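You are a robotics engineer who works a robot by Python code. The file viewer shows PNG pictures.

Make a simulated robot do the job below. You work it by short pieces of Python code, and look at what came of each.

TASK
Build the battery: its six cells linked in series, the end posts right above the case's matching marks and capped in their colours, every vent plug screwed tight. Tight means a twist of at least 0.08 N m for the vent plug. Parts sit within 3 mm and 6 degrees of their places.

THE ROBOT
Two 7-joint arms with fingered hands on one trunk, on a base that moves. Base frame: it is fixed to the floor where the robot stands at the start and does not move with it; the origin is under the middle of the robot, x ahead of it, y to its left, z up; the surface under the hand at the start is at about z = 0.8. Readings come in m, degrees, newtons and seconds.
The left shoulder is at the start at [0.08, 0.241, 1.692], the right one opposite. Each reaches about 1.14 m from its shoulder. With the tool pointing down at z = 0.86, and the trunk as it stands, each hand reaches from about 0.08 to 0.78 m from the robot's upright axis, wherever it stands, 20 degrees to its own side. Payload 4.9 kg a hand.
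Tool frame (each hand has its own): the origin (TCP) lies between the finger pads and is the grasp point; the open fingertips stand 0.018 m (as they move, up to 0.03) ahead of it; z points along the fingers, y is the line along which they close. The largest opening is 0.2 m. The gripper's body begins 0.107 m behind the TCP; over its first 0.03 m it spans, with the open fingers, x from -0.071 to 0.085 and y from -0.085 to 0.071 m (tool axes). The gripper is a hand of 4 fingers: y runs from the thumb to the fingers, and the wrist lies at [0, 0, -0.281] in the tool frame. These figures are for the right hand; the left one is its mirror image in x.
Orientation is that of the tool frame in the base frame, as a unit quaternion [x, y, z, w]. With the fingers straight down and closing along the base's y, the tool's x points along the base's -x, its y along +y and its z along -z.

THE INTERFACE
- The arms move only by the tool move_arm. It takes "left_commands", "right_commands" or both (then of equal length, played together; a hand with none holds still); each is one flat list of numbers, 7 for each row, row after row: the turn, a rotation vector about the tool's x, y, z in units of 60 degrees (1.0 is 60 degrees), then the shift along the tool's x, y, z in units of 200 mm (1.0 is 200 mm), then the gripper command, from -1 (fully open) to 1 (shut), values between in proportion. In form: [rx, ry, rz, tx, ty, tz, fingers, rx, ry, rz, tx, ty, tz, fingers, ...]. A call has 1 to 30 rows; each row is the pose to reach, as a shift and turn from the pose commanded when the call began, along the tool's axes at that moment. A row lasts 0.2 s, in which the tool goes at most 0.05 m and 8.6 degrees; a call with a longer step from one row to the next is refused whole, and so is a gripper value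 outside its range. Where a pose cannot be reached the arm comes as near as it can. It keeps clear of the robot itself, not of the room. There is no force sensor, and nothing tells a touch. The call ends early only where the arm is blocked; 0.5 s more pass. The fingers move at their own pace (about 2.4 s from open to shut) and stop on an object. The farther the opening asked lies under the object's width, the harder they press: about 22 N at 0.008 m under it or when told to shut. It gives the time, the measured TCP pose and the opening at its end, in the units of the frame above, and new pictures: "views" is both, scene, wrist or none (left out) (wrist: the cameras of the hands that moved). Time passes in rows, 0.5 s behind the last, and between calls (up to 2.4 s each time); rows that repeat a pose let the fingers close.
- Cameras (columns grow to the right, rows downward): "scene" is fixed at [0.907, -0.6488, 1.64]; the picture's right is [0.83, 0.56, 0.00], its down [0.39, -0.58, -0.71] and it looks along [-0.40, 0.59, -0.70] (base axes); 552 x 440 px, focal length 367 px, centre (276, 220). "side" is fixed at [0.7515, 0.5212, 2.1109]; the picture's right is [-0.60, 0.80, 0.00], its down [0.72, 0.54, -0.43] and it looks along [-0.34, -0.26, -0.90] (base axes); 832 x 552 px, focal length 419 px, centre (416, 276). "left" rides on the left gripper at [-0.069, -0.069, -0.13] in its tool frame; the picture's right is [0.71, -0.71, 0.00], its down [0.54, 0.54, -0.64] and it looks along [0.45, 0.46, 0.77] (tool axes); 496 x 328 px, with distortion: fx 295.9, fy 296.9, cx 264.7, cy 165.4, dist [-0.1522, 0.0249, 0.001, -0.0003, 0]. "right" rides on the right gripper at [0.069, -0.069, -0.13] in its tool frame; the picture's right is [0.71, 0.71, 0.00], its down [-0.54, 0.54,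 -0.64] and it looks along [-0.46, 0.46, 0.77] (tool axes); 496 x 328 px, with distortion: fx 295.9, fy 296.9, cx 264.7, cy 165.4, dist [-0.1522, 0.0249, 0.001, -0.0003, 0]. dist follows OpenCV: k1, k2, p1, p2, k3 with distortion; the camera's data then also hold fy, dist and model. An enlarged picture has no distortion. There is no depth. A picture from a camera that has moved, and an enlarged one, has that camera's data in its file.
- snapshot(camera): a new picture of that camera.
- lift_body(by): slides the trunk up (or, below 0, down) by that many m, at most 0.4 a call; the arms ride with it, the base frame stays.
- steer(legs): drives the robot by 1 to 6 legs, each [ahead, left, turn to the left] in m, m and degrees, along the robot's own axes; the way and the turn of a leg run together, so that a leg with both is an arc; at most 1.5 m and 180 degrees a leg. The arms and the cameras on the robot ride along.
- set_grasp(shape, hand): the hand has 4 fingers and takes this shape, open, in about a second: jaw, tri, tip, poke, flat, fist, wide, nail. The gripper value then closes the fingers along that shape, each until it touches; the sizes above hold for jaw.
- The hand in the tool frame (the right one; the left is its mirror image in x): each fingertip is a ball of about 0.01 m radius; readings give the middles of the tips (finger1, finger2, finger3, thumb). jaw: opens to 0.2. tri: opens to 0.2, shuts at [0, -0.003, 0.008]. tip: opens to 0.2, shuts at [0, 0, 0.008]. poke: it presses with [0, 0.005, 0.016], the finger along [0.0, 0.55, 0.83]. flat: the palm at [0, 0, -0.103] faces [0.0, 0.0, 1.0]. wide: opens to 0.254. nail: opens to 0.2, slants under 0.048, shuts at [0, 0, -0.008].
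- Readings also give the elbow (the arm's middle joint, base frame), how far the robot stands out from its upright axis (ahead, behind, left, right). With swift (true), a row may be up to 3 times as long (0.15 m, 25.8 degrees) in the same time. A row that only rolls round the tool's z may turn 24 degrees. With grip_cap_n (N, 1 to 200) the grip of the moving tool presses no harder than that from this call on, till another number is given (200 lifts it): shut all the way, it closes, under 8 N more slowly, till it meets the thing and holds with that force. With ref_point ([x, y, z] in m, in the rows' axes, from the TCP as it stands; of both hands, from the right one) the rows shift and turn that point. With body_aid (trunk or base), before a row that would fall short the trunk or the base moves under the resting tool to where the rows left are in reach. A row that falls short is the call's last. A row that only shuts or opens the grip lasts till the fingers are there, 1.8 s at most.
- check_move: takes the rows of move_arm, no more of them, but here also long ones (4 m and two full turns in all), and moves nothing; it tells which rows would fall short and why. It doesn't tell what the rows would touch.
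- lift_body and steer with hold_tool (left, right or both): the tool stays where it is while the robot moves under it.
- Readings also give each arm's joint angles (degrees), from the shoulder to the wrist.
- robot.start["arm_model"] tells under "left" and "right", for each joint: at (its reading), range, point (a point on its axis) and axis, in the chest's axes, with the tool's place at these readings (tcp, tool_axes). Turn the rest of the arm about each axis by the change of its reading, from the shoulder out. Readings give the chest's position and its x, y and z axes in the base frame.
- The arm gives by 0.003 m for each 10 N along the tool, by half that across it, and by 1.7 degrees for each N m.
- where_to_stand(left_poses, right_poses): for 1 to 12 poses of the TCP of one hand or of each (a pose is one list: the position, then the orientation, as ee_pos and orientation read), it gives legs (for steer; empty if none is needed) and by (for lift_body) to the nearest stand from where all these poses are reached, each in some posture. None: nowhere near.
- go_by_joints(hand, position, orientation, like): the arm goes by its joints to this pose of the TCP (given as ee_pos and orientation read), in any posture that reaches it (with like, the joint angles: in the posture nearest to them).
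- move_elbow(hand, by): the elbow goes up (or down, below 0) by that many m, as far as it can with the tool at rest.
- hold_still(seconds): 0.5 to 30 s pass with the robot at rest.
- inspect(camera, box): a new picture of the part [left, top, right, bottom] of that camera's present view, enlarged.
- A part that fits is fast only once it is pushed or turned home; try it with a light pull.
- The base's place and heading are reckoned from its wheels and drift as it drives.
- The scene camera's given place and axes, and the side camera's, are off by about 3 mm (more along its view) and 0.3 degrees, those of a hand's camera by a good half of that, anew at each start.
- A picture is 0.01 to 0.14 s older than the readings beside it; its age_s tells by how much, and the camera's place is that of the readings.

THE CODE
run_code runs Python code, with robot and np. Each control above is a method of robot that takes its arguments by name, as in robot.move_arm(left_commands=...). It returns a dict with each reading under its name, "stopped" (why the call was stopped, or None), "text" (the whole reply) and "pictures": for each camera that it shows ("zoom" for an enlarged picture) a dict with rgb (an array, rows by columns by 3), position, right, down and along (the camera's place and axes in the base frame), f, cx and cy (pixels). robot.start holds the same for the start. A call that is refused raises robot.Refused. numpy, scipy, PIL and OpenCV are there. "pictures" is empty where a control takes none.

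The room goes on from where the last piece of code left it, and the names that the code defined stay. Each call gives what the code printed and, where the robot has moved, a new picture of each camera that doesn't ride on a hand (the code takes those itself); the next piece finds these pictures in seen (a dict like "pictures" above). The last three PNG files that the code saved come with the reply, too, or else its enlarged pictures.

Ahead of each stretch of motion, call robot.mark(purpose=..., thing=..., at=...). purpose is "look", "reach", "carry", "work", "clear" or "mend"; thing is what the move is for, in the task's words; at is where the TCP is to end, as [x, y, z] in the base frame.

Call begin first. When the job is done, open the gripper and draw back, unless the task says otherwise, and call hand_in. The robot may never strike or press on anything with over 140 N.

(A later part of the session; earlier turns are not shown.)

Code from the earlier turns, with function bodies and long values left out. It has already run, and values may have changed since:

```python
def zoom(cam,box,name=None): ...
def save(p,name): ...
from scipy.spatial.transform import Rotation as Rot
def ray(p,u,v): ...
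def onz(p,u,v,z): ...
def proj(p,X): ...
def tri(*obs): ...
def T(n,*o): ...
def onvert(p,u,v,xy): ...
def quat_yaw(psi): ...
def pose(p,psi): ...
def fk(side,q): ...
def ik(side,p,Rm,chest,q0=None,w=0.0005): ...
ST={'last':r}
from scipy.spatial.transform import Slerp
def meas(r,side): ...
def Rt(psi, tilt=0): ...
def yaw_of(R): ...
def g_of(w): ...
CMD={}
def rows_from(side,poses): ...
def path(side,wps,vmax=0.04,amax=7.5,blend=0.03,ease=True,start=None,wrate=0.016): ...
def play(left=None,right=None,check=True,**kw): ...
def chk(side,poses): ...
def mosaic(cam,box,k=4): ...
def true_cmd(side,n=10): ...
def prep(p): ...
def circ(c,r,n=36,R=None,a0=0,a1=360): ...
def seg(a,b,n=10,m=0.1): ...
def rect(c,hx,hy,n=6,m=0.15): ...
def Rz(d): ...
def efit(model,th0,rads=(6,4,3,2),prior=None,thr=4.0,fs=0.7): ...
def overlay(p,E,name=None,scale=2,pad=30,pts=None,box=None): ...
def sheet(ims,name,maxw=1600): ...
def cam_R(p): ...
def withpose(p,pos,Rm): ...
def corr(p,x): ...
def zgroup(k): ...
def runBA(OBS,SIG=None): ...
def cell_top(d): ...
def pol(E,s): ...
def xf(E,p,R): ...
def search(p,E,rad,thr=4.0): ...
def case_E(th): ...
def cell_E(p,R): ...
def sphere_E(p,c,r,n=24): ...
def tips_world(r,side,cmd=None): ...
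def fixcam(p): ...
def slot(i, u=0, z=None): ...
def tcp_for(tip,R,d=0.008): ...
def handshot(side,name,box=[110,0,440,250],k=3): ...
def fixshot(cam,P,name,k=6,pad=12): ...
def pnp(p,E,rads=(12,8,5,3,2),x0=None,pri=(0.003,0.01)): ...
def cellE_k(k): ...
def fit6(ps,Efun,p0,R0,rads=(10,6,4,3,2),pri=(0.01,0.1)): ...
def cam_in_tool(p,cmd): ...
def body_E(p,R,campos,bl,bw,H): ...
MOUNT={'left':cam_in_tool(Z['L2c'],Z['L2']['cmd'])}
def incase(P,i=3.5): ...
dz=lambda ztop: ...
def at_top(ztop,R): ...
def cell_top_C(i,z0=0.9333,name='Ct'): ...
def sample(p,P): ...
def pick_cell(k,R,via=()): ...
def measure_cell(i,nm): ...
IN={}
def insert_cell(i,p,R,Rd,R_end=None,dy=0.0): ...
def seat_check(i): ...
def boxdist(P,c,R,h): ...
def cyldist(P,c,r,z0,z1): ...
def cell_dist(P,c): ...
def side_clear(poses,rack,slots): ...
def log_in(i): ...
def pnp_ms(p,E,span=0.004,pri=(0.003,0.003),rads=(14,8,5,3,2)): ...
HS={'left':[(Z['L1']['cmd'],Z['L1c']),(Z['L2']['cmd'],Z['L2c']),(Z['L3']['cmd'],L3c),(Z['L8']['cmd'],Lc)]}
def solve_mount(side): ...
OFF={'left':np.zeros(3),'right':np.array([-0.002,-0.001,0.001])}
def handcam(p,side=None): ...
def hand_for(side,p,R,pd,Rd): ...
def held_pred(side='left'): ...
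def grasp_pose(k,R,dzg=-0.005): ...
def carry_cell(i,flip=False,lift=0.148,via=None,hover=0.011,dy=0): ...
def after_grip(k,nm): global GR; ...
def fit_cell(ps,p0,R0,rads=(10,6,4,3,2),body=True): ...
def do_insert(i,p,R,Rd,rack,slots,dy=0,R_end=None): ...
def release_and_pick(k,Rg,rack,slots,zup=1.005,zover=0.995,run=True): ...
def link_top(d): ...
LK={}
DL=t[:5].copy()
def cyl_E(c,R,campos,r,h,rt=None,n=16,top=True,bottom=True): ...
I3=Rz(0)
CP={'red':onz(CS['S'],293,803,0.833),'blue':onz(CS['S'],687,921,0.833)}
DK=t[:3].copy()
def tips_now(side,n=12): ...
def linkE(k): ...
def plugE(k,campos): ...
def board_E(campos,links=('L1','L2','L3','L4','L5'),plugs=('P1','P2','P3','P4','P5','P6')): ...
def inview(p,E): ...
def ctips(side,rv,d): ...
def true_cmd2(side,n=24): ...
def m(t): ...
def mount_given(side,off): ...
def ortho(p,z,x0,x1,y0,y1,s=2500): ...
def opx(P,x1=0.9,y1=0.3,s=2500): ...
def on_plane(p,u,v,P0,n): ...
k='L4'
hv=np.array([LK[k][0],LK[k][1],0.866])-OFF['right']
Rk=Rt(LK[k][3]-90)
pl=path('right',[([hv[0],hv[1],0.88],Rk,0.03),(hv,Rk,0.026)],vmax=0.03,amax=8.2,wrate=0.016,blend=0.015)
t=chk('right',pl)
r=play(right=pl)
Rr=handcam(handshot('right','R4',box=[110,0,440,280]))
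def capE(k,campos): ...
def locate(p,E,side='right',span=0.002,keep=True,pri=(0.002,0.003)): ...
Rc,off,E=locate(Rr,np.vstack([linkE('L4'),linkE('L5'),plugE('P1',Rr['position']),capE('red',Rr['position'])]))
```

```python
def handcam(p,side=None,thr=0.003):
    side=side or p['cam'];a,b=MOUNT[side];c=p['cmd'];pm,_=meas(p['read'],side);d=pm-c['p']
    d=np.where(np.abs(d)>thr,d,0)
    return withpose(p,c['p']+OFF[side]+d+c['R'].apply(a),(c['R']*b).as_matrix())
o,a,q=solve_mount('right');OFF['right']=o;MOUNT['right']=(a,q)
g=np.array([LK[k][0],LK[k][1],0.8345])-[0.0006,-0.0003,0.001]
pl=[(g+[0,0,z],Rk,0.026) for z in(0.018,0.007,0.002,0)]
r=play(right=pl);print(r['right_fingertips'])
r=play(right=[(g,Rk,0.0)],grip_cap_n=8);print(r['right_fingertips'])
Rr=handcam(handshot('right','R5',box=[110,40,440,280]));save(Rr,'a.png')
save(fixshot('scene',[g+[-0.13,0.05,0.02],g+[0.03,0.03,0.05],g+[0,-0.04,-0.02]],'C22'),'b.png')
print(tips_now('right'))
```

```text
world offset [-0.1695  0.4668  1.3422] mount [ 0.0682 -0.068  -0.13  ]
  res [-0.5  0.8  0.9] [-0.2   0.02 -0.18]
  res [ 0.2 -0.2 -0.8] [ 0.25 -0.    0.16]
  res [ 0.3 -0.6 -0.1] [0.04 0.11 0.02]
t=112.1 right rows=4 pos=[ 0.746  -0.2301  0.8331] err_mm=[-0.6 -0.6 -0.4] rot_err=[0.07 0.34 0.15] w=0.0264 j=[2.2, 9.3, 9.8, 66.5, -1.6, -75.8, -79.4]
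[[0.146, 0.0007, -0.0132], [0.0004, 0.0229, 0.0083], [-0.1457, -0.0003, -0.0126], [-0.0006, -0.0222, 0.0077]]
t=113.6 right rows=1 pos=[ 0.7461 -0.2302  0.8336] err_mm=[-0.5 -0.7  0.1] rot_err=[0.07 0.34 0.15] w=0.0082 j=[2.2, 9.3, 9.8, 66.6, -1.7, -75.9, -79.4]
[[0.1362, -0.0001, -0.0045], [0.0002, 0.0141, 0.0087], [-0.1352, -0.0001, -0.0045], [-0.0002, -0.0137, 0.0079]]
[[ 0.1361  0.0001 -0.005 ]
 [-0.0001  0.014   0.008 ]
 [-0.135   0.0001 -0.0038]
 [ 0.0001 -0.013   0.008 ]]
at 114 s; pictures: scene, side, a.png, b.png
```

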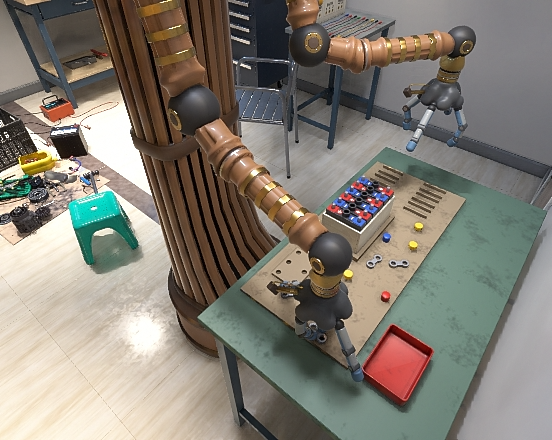

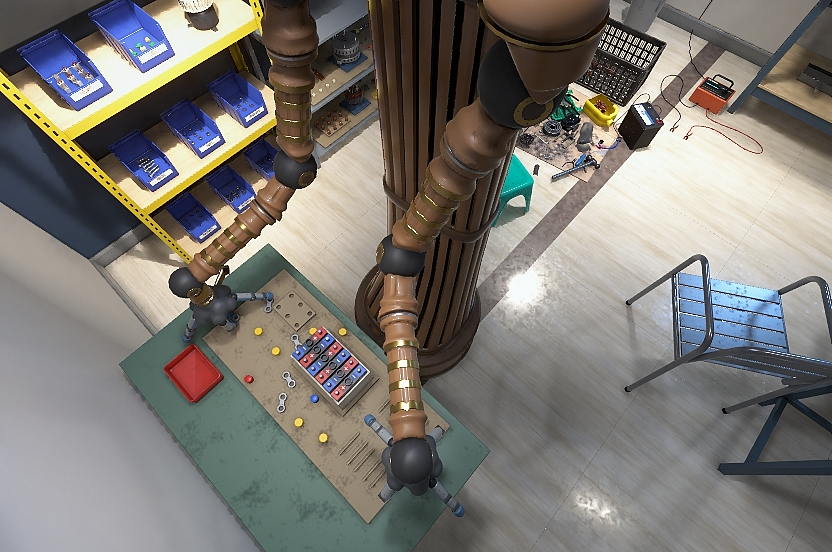

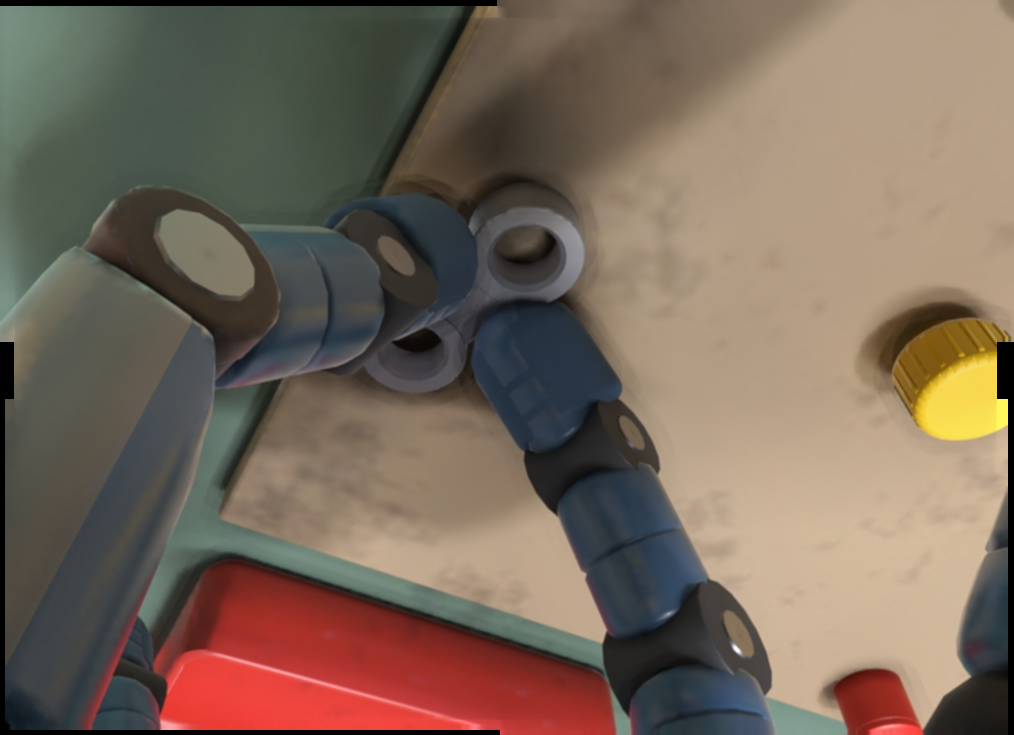

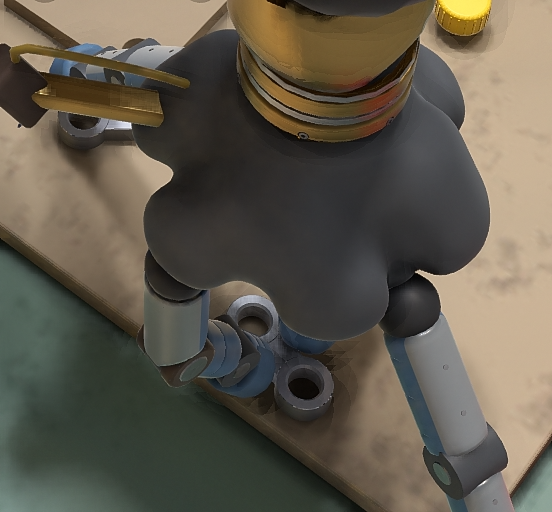

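```python
robot.mark(purpose='mend',thing='link',at=(g-[0,0,0.003]).tolist())
g2=g-[0,0,0.003]
r=play(right=[(g,Rk,0.021),(g2,Rk,0.021)]);print(r['right_fingertips'])
r=play(right=[(g2,Rk,0.0)],grip_cap_n=8);print(r['right_fingertips'])
Rr=handcam(handshot('right','R5',box=[110,40,440,280]))
Rc,off,E=locate(Rr,np.vstack([linkE('L4'),plugE('P1',Rr['position']),capE('red',Rr['position'])]),keep=False)
sheet([overlay(Rc,E,scale=1,pad=100)],'a.png')
print(tips_now('right'))
```

```text
t=115.3 right rows=2 pos=[ 0.7467 -0.2297  0.8312] err_mm=[ 0.1 -0.2  0.7] rot_err=[-0.07  0.25  0.15] w=0.0212 j=[2.2, 9.4, 9.8, 66.1, -1.7, -75.5, -79.4]
[[0.1427, -0.0003, -0.0103], [-0.0015, 0.0198, 0.007], [-0.1442, 0.0001, -0.0107], [0.0003, -0.0196, 0.0078]]
t=116.0 right rows=1 pos=[ 0.7455 -0.2297  0.832 ] err_mm=[-1.1 -0.2  1.5] rot_err=[-0.07  0.25  0.15] w=0.0074 j=[2.2, 9.4, 9.8, 66.3, -1.7, -75.6, -79.4]
[[0.1459, -0.0002, -0.0136], [-0.0003, 0.0153, 0.0098], [-0.1461, -0.0001, -0.0124], [-0.0011, -0.0147, 0.009]]
locate: d [ 0.  -1.   2.2] [0.16 0.28 0.19] inl 0.78 tcp-cmd [-0.1 -0.5  3.5]
[[ 0.146   0.0001 -0.013 ]
 [ 0.      0.015   0.009 ]
 [-0.1459  0.0001 -0.0128]
 [-0.0001 -0.0149  0.009 ]]
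at 116 s; pictures: scene, side, a.png
```

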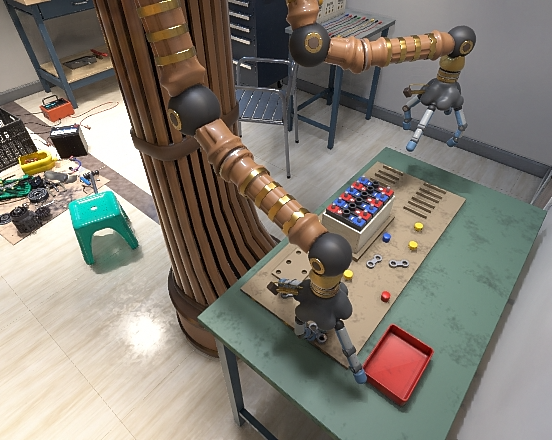

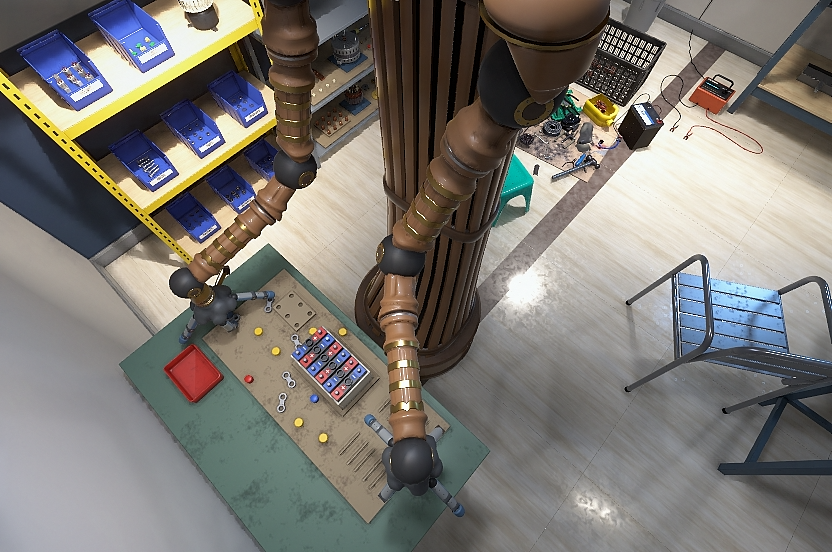

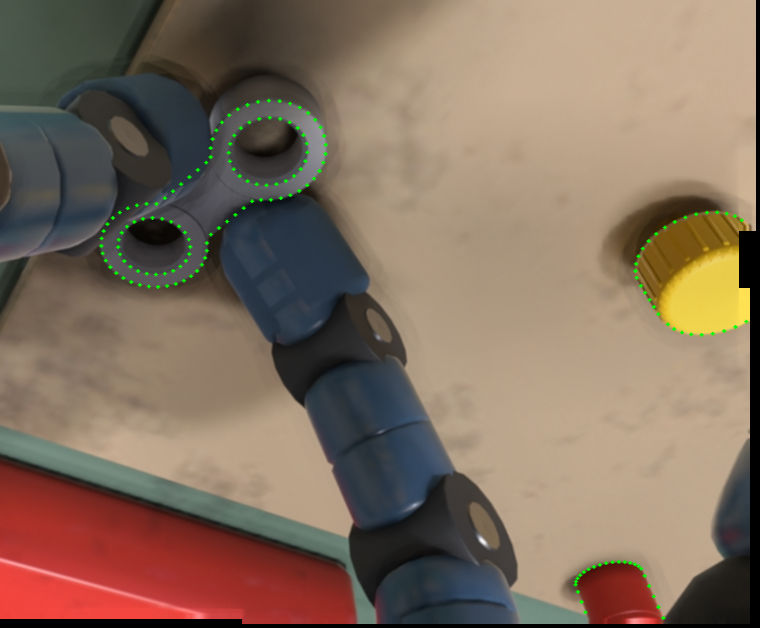

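```python
robot.mark(purpose='carry',thing='link',at=(g+[0,0,0.03]).tolist())
r=play(right=[(g-[0,0,0.0005],Rk,0.0)]*3+[(g+[0,0,z],Rk,0.0) for z in(0.006,0.014,0.026)]);print(r['right_fingertips'])
Rr=handcam(handshot('right','R6',box=[110,40,440,280]))
Rc,off,E=locate(Rr,np.vstack([linkE('L5'),plugE('P1',Rr['position']),capE('red',Rr['position'])]),keep=False)
def link_E(p,R): return xf(link_top(DL),p,R)
C=fixshot('scene',[g+[-0.05,0.05,0.02],g+[0.03,0.03,0.05],g+[0,-0.04,-0.02]],'C22')
p0=LK[k][:3]+[0,0,0.026];p,R,inl=fit6([Rr],link_E,p0,Rz(LK[k][3]),rads=(14,10,6,3,2),pri=(0.002,0.05));print((p-p0)*1000,R.as_euler('xyz',degrees=True),inl)
sheet([overlay(Rr,link_E(p,R),scale=2,pad=80),overlay(C,link_E(p,R),scale=3,pad=40)],'a.png')
```

```text
t=117.7 right rows=6 pos=[ 0.747  -0.2293  0.8598] err_mm=[0.4 0.2 0.3] rot_err=[-0.07  0.25  0.15] w=0.0113 j=[2.1, 8.1, 9.6, 71.8, -1.4, -79.9, -79.3]
[[0.1151, 0.0001, 0.006], [0.0008, 0.0143, 0.008], [-0.116, -0.0001, 0.0064], [-0.0008, -0.014, 0.0072]]
locate: d [-1.  -0.3 -0.5] [-0.02 -0.04  0.06] inl 0.92 tcp-cmd [-1.1  0.1  0.8]
[0.9282 0.4139 1.4541] [  0.1755  -0.1623 157.2217] 0.5172413793103449
at 118 s; pictures: scene, side, a.png
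```

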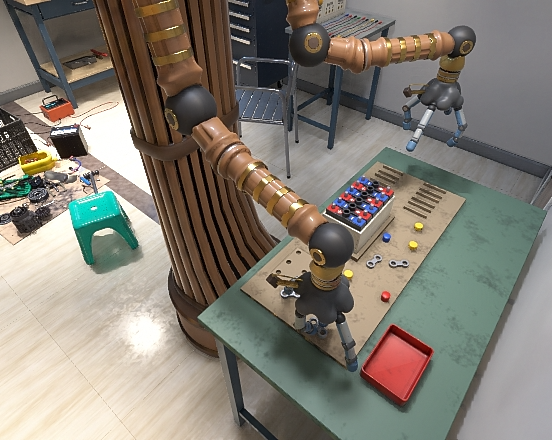

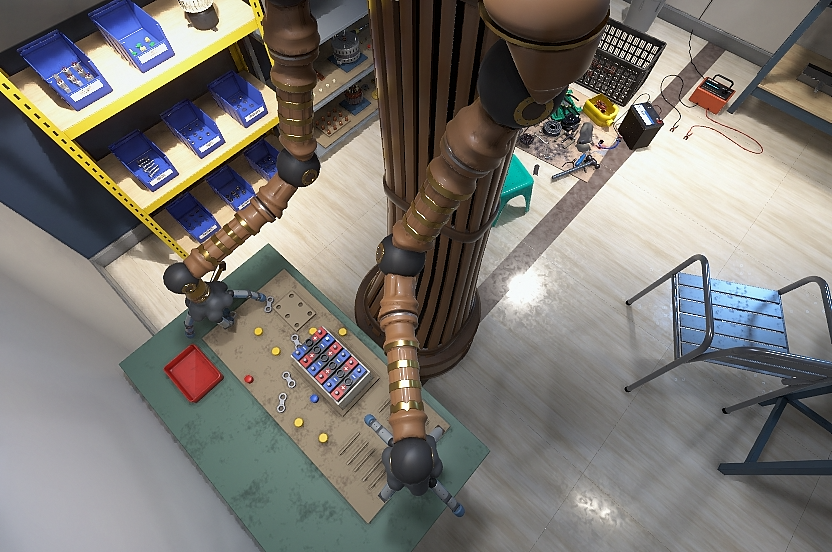

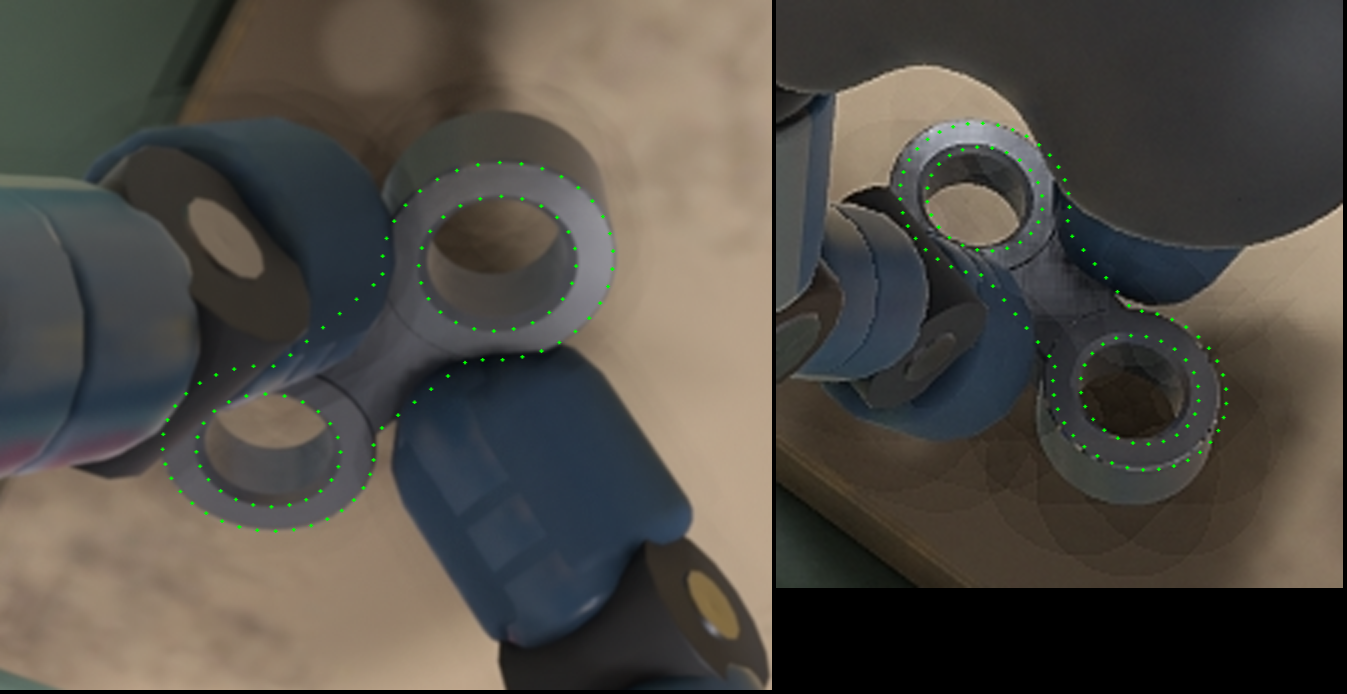

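```python
p,R,inl=fit6([Rc,C],link_E,p-[0.001,0,0.0005],R,rads=(6,4,3,2),pri=(0.002,0.03));print((p-p0)*1000,R.as_euler('xyz',degrees=True),inl)
GR=dict(cmd=dict(CMD['right']),p=p,R=R)
def post(i,s,z=0): return IN[i][0]+IN[i][1].apply([s*0.042,0,0])+[0,0,z]
def link_home(i,s):
    a,b=post(i,s),post(i+1,s);d=b-a;return (a+b)/2+[0,0,0.0013+0.009],np.degrees(np.arctan2(d[1],d[0]))
def near_yaw(y,ref,per=180): return y+per*np.round((ref-y)/per)
hp,hy=link_home(3,1);print(hp,hy)
ph,Rh=hand_for('right',p,R,hp+[0,0,0.021],Rz(hy));print(ph,yaw_of(Rh),np.degrees((Rh*Rt(yaw_of(Rh)).inv()).as_rotvec()))
c=CMD['right']
pl=path('right',[([c['p'][0]-0.005,c['p'][1]+0.04,0.99],Slerp([0,1],Rot.concatenate([c['R'],Rh]))(0.25),0.0),([ph[0],ph[1],0.995],Rh,0.0),(ph,Rh,0.0)],vmax=0.04,blend=0.025)
t=chk('right',pl);print(len(pl),t,side_clear(pl,[],range(1,7)));assert t.startswith('every')
robot.mark(purpose='carry',thing='link',at=(ph-[0,0,0.021]).tolist())
r=play(right=pl);print(r['right_fingertips'])
Rr=handcam(handshot('right','R7',box=[110,20,440,280]))
C=fixshot('scene',[hp+[-0.05,-0.05,0.02],hp+[0.04,0.05,0.06],hp+[0.04,-0.04,-0.02]],'C23');S=fixshot('side',[hp+[-0.05,-0.05,0.02],hp+[0.04,0.05,0.06],hp+[0.04,-0.04,-0.02]],'S23')
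save(Rr,'a.png');sheet([C['rgb'],S['rgb']],'b.png')
```

```text
[-0.1375  0.0942  1.3127] [  0.4203  -0.485  157.6364] 0.45689655172413796
[0.7102 0.1469 0.9439] 85.7593485853334
[0.7108 0.1473 0.9717] -4.171535818107111 [-0.5147 -0.3833 -0.0018]
14 every row is in reach
right fingertips at the last pose, as now bent (base frame): [[0.719, 0.262, 0.965], [0.725, 0.146, 0.964], [0.702, 0.032, 0.967], [0.697, 0.148, 0.964]] [207 185 167 152 113  72  41  28  28  27  25  25  26  21]
t=121.1 right rows=14 pos=[0.7102 0.1488 0.9723] err_mm=[-0.6  1.5  0.6] rot_err=[-0.15 -0.08  0.12] w=0.0113 j=[-26.9, 10.8, -7.1, 84.1, 0.4, -94.7, 37.8]
[[0.1151, 0.0001, 0.006], [-0.0004, 0.0147, 0.0069], [-0.116, -0.0001, 0.0064], [-0.0001, -0.0144, 0.0071]]
at 121 s; pictures: scene, side, a.png, b.png
```

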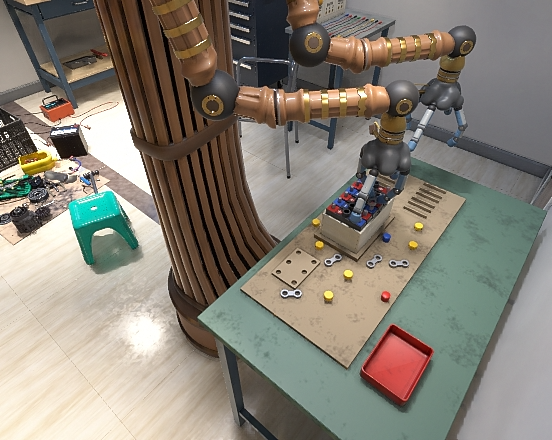

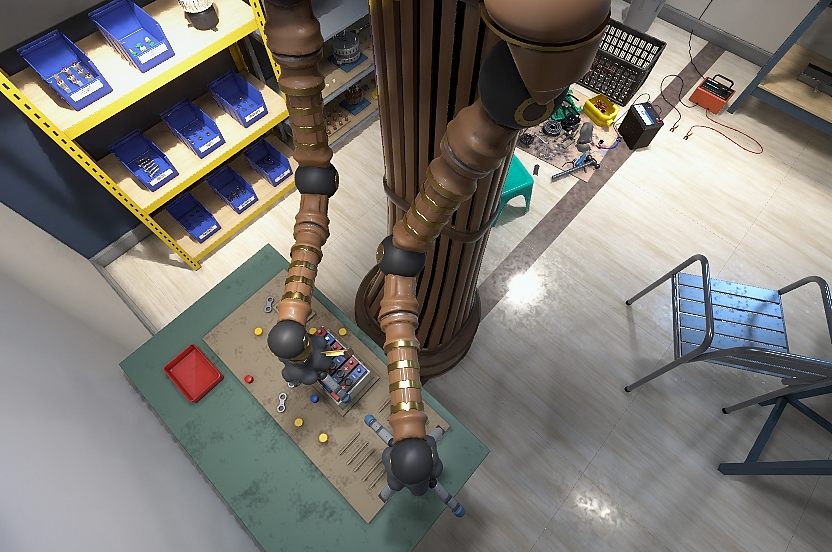

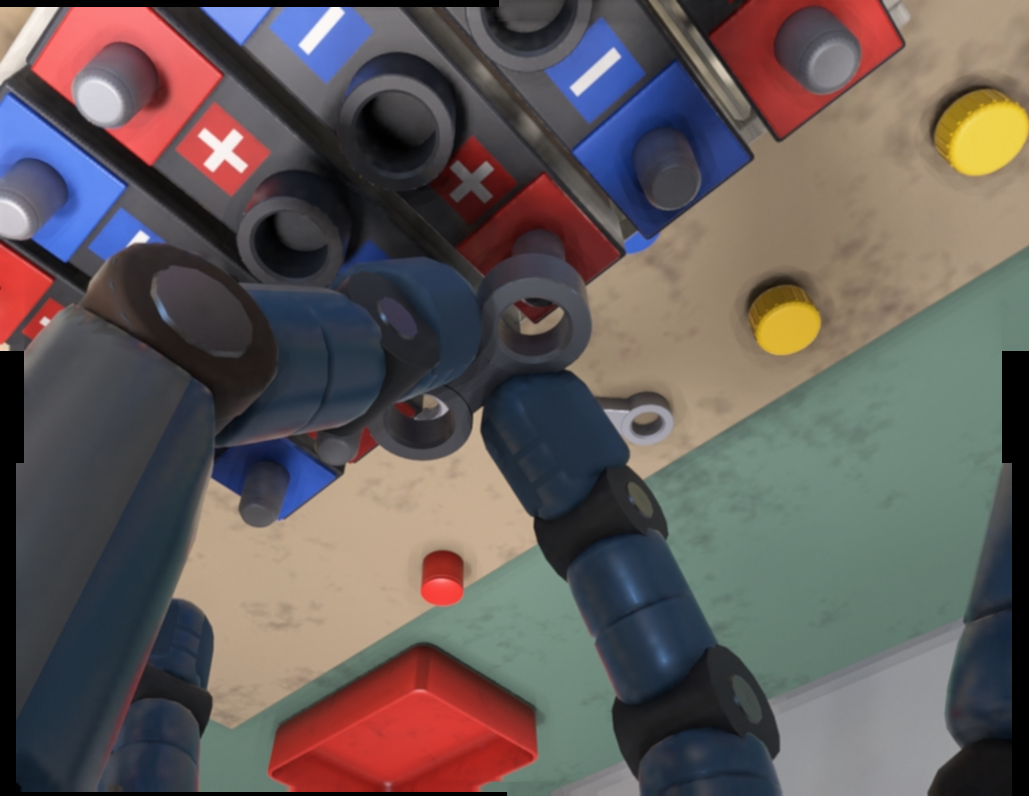

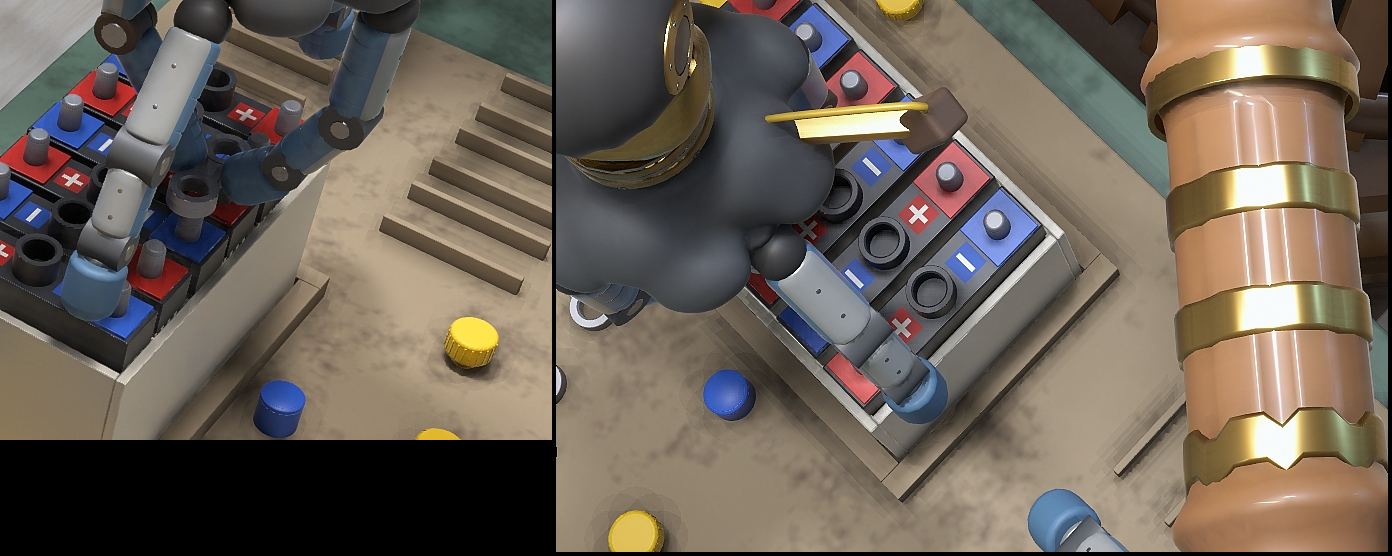

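```python
def cells_E(): return pol(np.vstack([cell_E(*IN[i]) for i in IN]),0)
def link_loc(campos_local):
    hs,ro,ri,ww=DL[:4];E=[link_top(DL)[:,:6]]
    for s in(-1,1):
        e=cyl_E([s*hs,0,0],I3,campos_local,ro,0.009,0,n=16,top=False)
        keep=~((np.abs(e[:,1])<ww+0.001)&(np.abs(e[:,0])<hs));E.append(e[keep])
    return np.vstack(E)
def fit_part(ps,locf,p0,R0,rads=(10,6,4,3,2),pri=(0.003,0.03),thr=2.5,starts=((0,0,0),)):
    loc=[locf(R0.inv().apply(c['position']-p0)) for c in ps]
    def m(t):
        p=p0+t[:3];R=Rot.from_rotvec(t[3:])*R0
        return [(c,xf(E,p,R)) for c,E in zip(ps,loc)]
    best=None
    for s in starts:
        res=efit(m,np.r_[s,0,0,0],rads=rads,prior=[pri[0]]*3+[pri[1]]*3,thr=thr)
        if best is None or res[1]>best[1]:best=res
    t,inl,med=best
    return p0+t[:3],Rot.from_rotvec(t[3:])*R0,inl,m(t)
def bright(im,g=1.8): return (255*(np.asarray(im)/255.)**(1/g)).astype(np.uint8)
Rc,off,E=locate(Rr,cells_E())
p0,R0=held_pred('right');p0=p0+off-OFF['right']
p,R,inl,mm=fit_part([Rc,C],link_loc,p0,R0)
print('vs pred',(p-p0)*1000,np.degrees((R*R0.inv()).as_rotvec()),inl);print('vs home',(p-hp)*1000,(Rz(-hy)*R).as_euler('xyz',degrees=True))
sheet([bright(overlay(c,E,scale=s,pad=30)) for (c,E),s in zip(mm,(2.5,5))],'a.png')
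```

```text
locate: d [-2.5 -1.   0. ] [-0.25 -0.09  0.09] inl 0.43 tcp-cmd [-2.6 -0.5  1.4]
vs pred [ 0.7137 -1.0668  0.9784] [ 0.4409 -0.1565 -0.0621] 0.540625
vs home [-1.7482 -2.0617 22.0112] [-0.1233 -0.4513 -0.0616]
at 121 s; pictures: a.png
```

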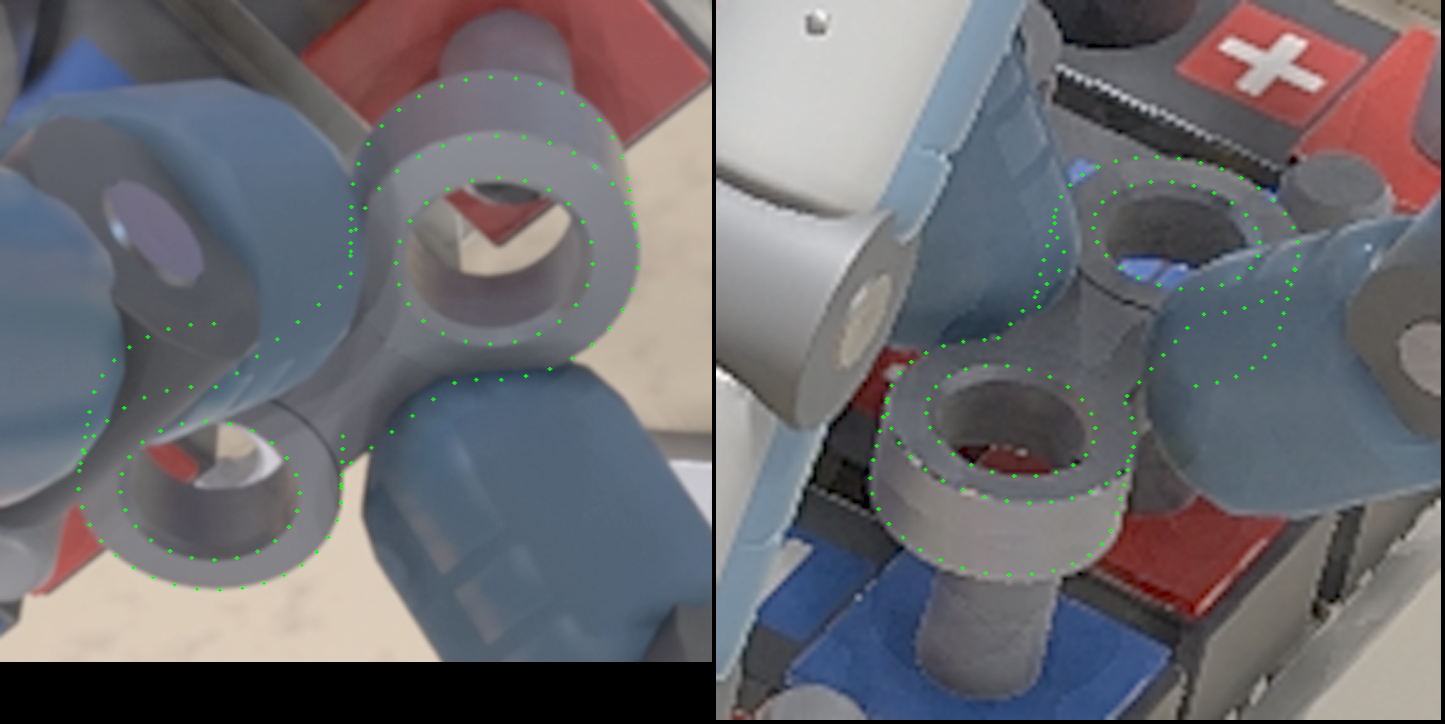

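```python
ph,Rh=hand_for('right',p,R,hp,Rz(hy));HOME=dict(p=ph,R=Rh)
pl=[(ph+[0,0,z],Rh,0.0) for z in(0.019,0.015,0.010,0.004,0.0,-0.0015)]
r=play(right=pl);print(r['right_fingertips'])
def see_link(hp,hy,dz=0,show=True,side='right'):
    Rr=handcam(handshot(side,'Rx',box=[150,40,420,250]),thr=0.002)
    C=fixshot('scene',[hp+[-0.03,-0.03,0.02],hp+[0.03,0.03,0.02]],'Cx')
    Rc,off,E=locate(Rr,cells_E(),side=side,keep=False)
    p,R,inl,mm=fit_part([Rc,C],link_loc,hp+[0,0,dz],Rz(hy),rads=(12,8,5,3,2),starts=((0,0,0),(0,0,0.003),(0,0,0.006)),pri=(0.004,0.05))
    print('link vs home',np.round((p-hp)*1000,1),np.round((Rz(-hy)*R).as_euler('xyz',degrees=True),1),round(inl,2))
    if show:sheet([bright(overlay(c,E,scale=s,pad=40),1.5) for (c,E),s in zip(mm,(2,4))],'a.png')
    return p,R
p,R=see_link(hp,hy)
```

```text
t=122.5 right rows=6 pos=[0.7123 0.1501 0.9506] err_mm=[-0.3  0.6  2.5] rot_err=[-0.1   0.19  0.14] w=0.0115 j=[-27.1, 11.8, -7.1, 79.8, 0.6, -91.9, 38.0]
[[0.1151, 0.0001, 0.006], [-0.0004, 0.0147, 0.0069], [-0.116, -0.0001, 0.0064], [-0.0001, -0.0144, 0.0071]]
locate: d [-1.5 -0.8 -0.2] [-0.23  0.04  0.11] inl 0.36 tcp-cmd [-1.7 -0.4  3.6]
link vs home [0.6 0.2 1. ] [-0.4  0.1  0.1] 0.45
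at 123 s; pictures: scene, side, a.png
```

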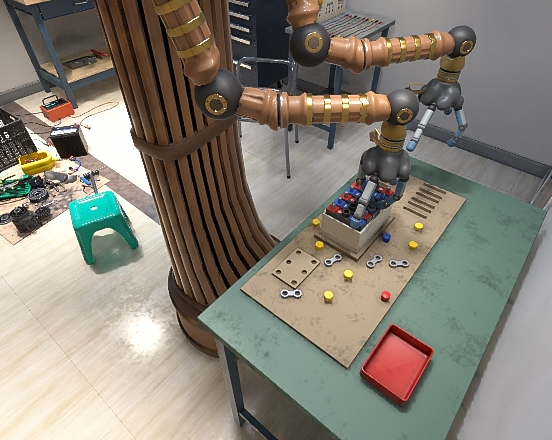

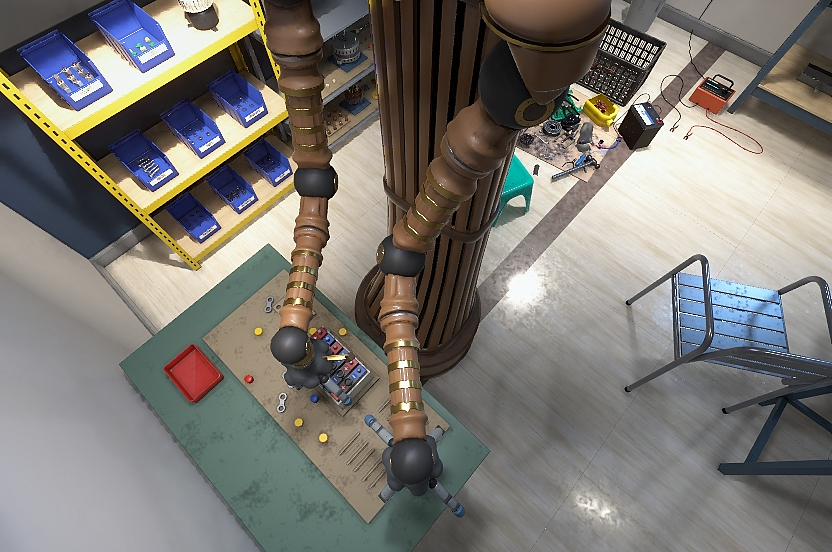

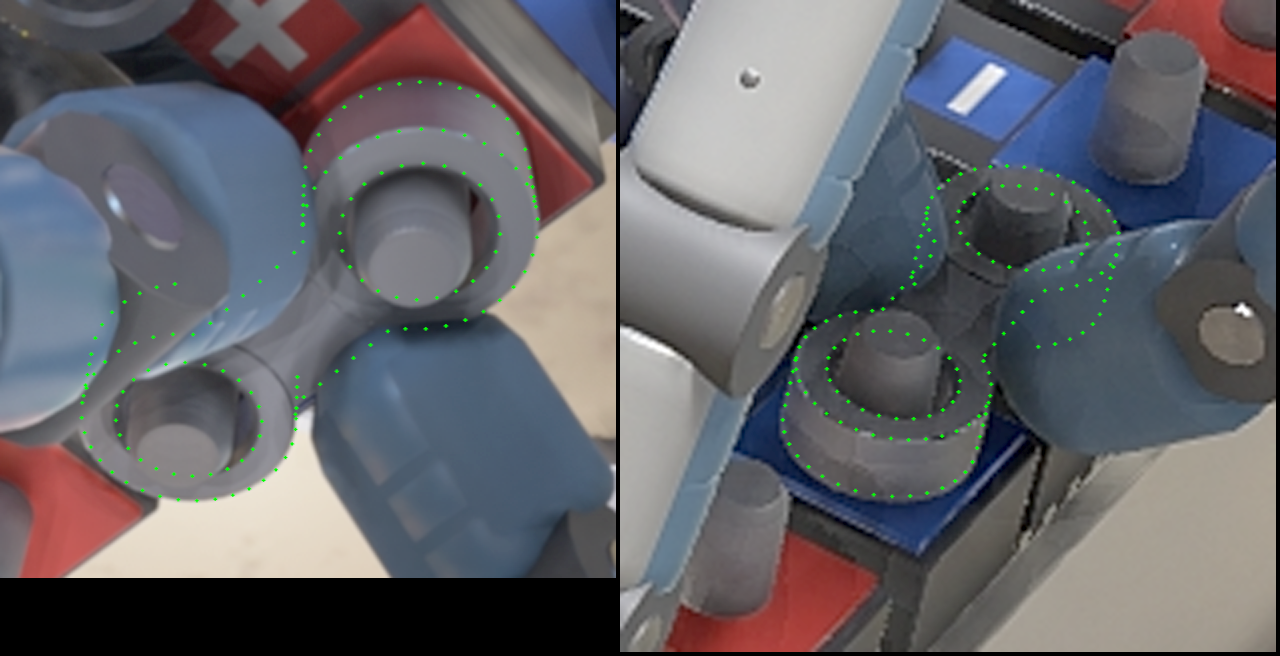

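```python
ph,Rh=HOME['p'],HOME['R']
robot.mark(purpose='work',thing='link',at=(ph+[0,0,-0.0055]).tolist())
r=play(right=[(ph+[0,0,-0.0055],Rh,0.0)]);print(r['right_fingertips'])
p,R=see_link(hp,hy)
```

```text
t=123.0 right rows=1 pos=[0.7132 0.1501 0.9494] err_mm=[0.6 0.6 5.3] rot_err=[-0.02  0.1   0.14] w=0.0123 j=[-27.1, 11.9, -7.1, 79.4, 0.6, -91.5, 38.0]
[[0.1151, 0.0001, 0.006], [-0.0009, 0.0133, 0.0071], [-0.116, -0.0001, 0.0064], [-0.0003, -0.0152, 0.008]]
locate: d [-0.8 -0.4  0.5] [-0.24  0.02  0.08] inl 0.36 tcp-cmd [-1.   0.1  7.1]
link vs home [0.  1.1 2.8] [ 1.1 -0.   0.1] 0.44
at 123 s; pictures: scene, side, a.png
```

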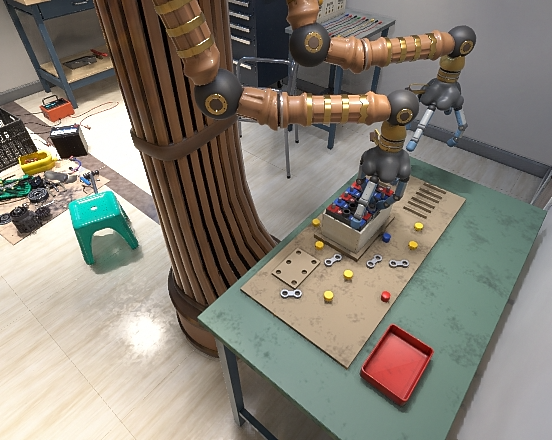

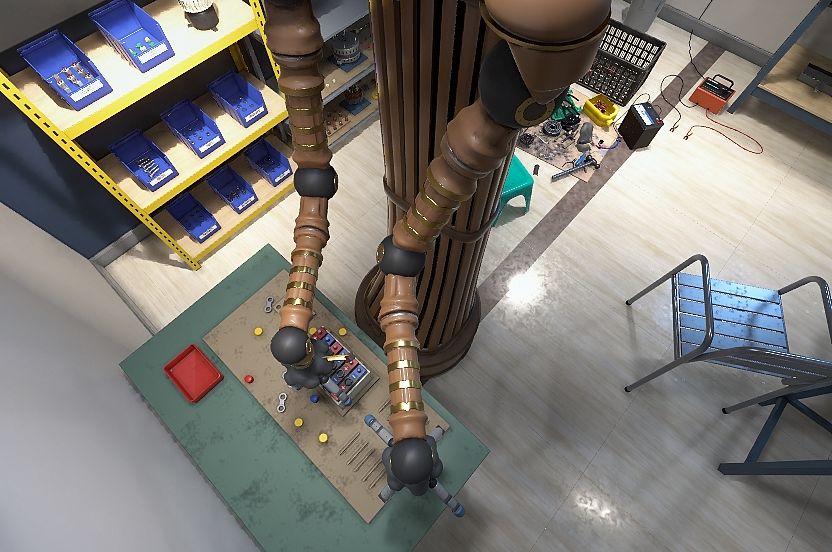

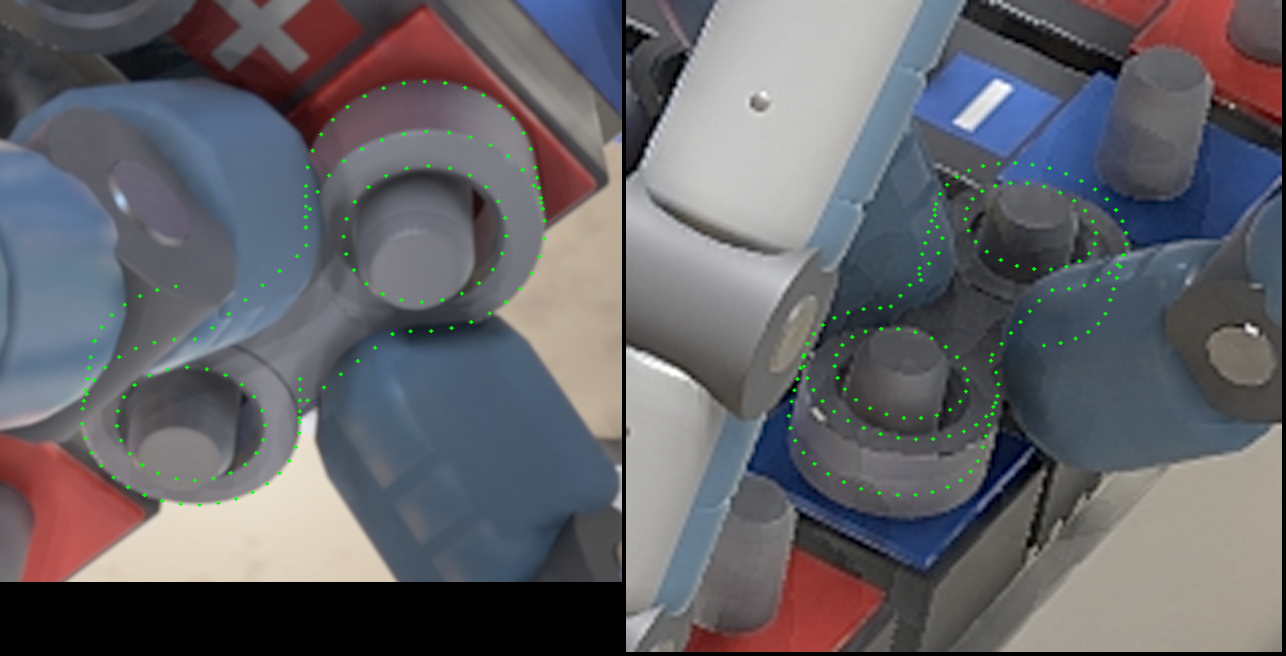

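```python
def see_link(hp,hy,dz=0,show=True,side='right',name='a.png'):
    Rr=handcam(handshot(side,'Rx',box=[150,40,420,250]),thr=0.002)
    C=fixshot('scene',[hp+[-0.03,-0.03,0.02],hp+[0.03,0.03,0.02]],'Cx')
    Rc,off,E=locate(Rr,cells_E(),side=side,keep=False)
    best=None
    for z in dz+np.array([0,0.0015,0.003,0.005,-0.001]):
        p,R,inl,mm=fit_part([Rc,C],link_loc,hp+[0,0,z],Rz(hy),rads=(9,5,3,2),pri=(0.002,0.03))
        sc=[efit(lambda t:[(c,E)],[0.],rads=(2,),prior=[1],thr=2.5)[1] for c,E in mm]
        if best is None or np.prod(sc)>best[0]:best=(np.prod(sc),p,R,sc,mm)
    _,p,R,sc,mm=best
    print('link vs home',np.round((p-hp)*1000,1),np.round((Rz(-hy)*R).as_euler('xyz',degrees=True),1),np.round(sc,2))
    if show:sheet([bright(overlay(c,E,scale=s,pad=40),1.5) for (c,E),s in zip(mm,(2,4))],name)
    return p,R
p,R=see_link(hp,hy)
robot.mark(purpose='work',thing='link',at=(ph+[0,0,0.003]).tolist())
r=play(right=[(ph+[0,0,-0.001],Rh,0.0),(ph+[0,0,0.003],Rh,0.0)]);print(r['right_fingertips'])
p,R=see_link(hp,hy,name='b.png')
```

```text
locate: d [-0.9 -0.3  0.4] [-0.25 -0.01  0.08] inl 0.36 tcp-cmd [-1.   0.1  7. ]
link vs home [0.8 0.2 1.1] [-0.7 -0.1 -0.2] [0.38 0.51]
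t=123.9 right rows=2 pos=[0.713  0.1497 0.9535] err_mm=[0.4 0.2 0.9] rot_err=[-0.11  0.02  0.14] w=0.0119 j=[-27.1, 11.6, -7.2, 80.4, 0.5, -92.2, 38.0]
[[0.1151, 0.0001, 0.006], [-0.0004, 0.0139, 0.0069], [-0.116, -0.0001, 0.0064], [-0.0001, -0.0143, 0.0068]]
locate: d [-1.9 -0.9 -0. ] [-0.23 -0.09  0.08] inl 0.39 tcp-cmd [-2.  -0.4  1.3]
link vs home [0.2 0.1 2.9] [-0.4 -0.5 -0.1] [0.46 0.52]
at 124 s; pictures: scene, side, a.png, b.png
```

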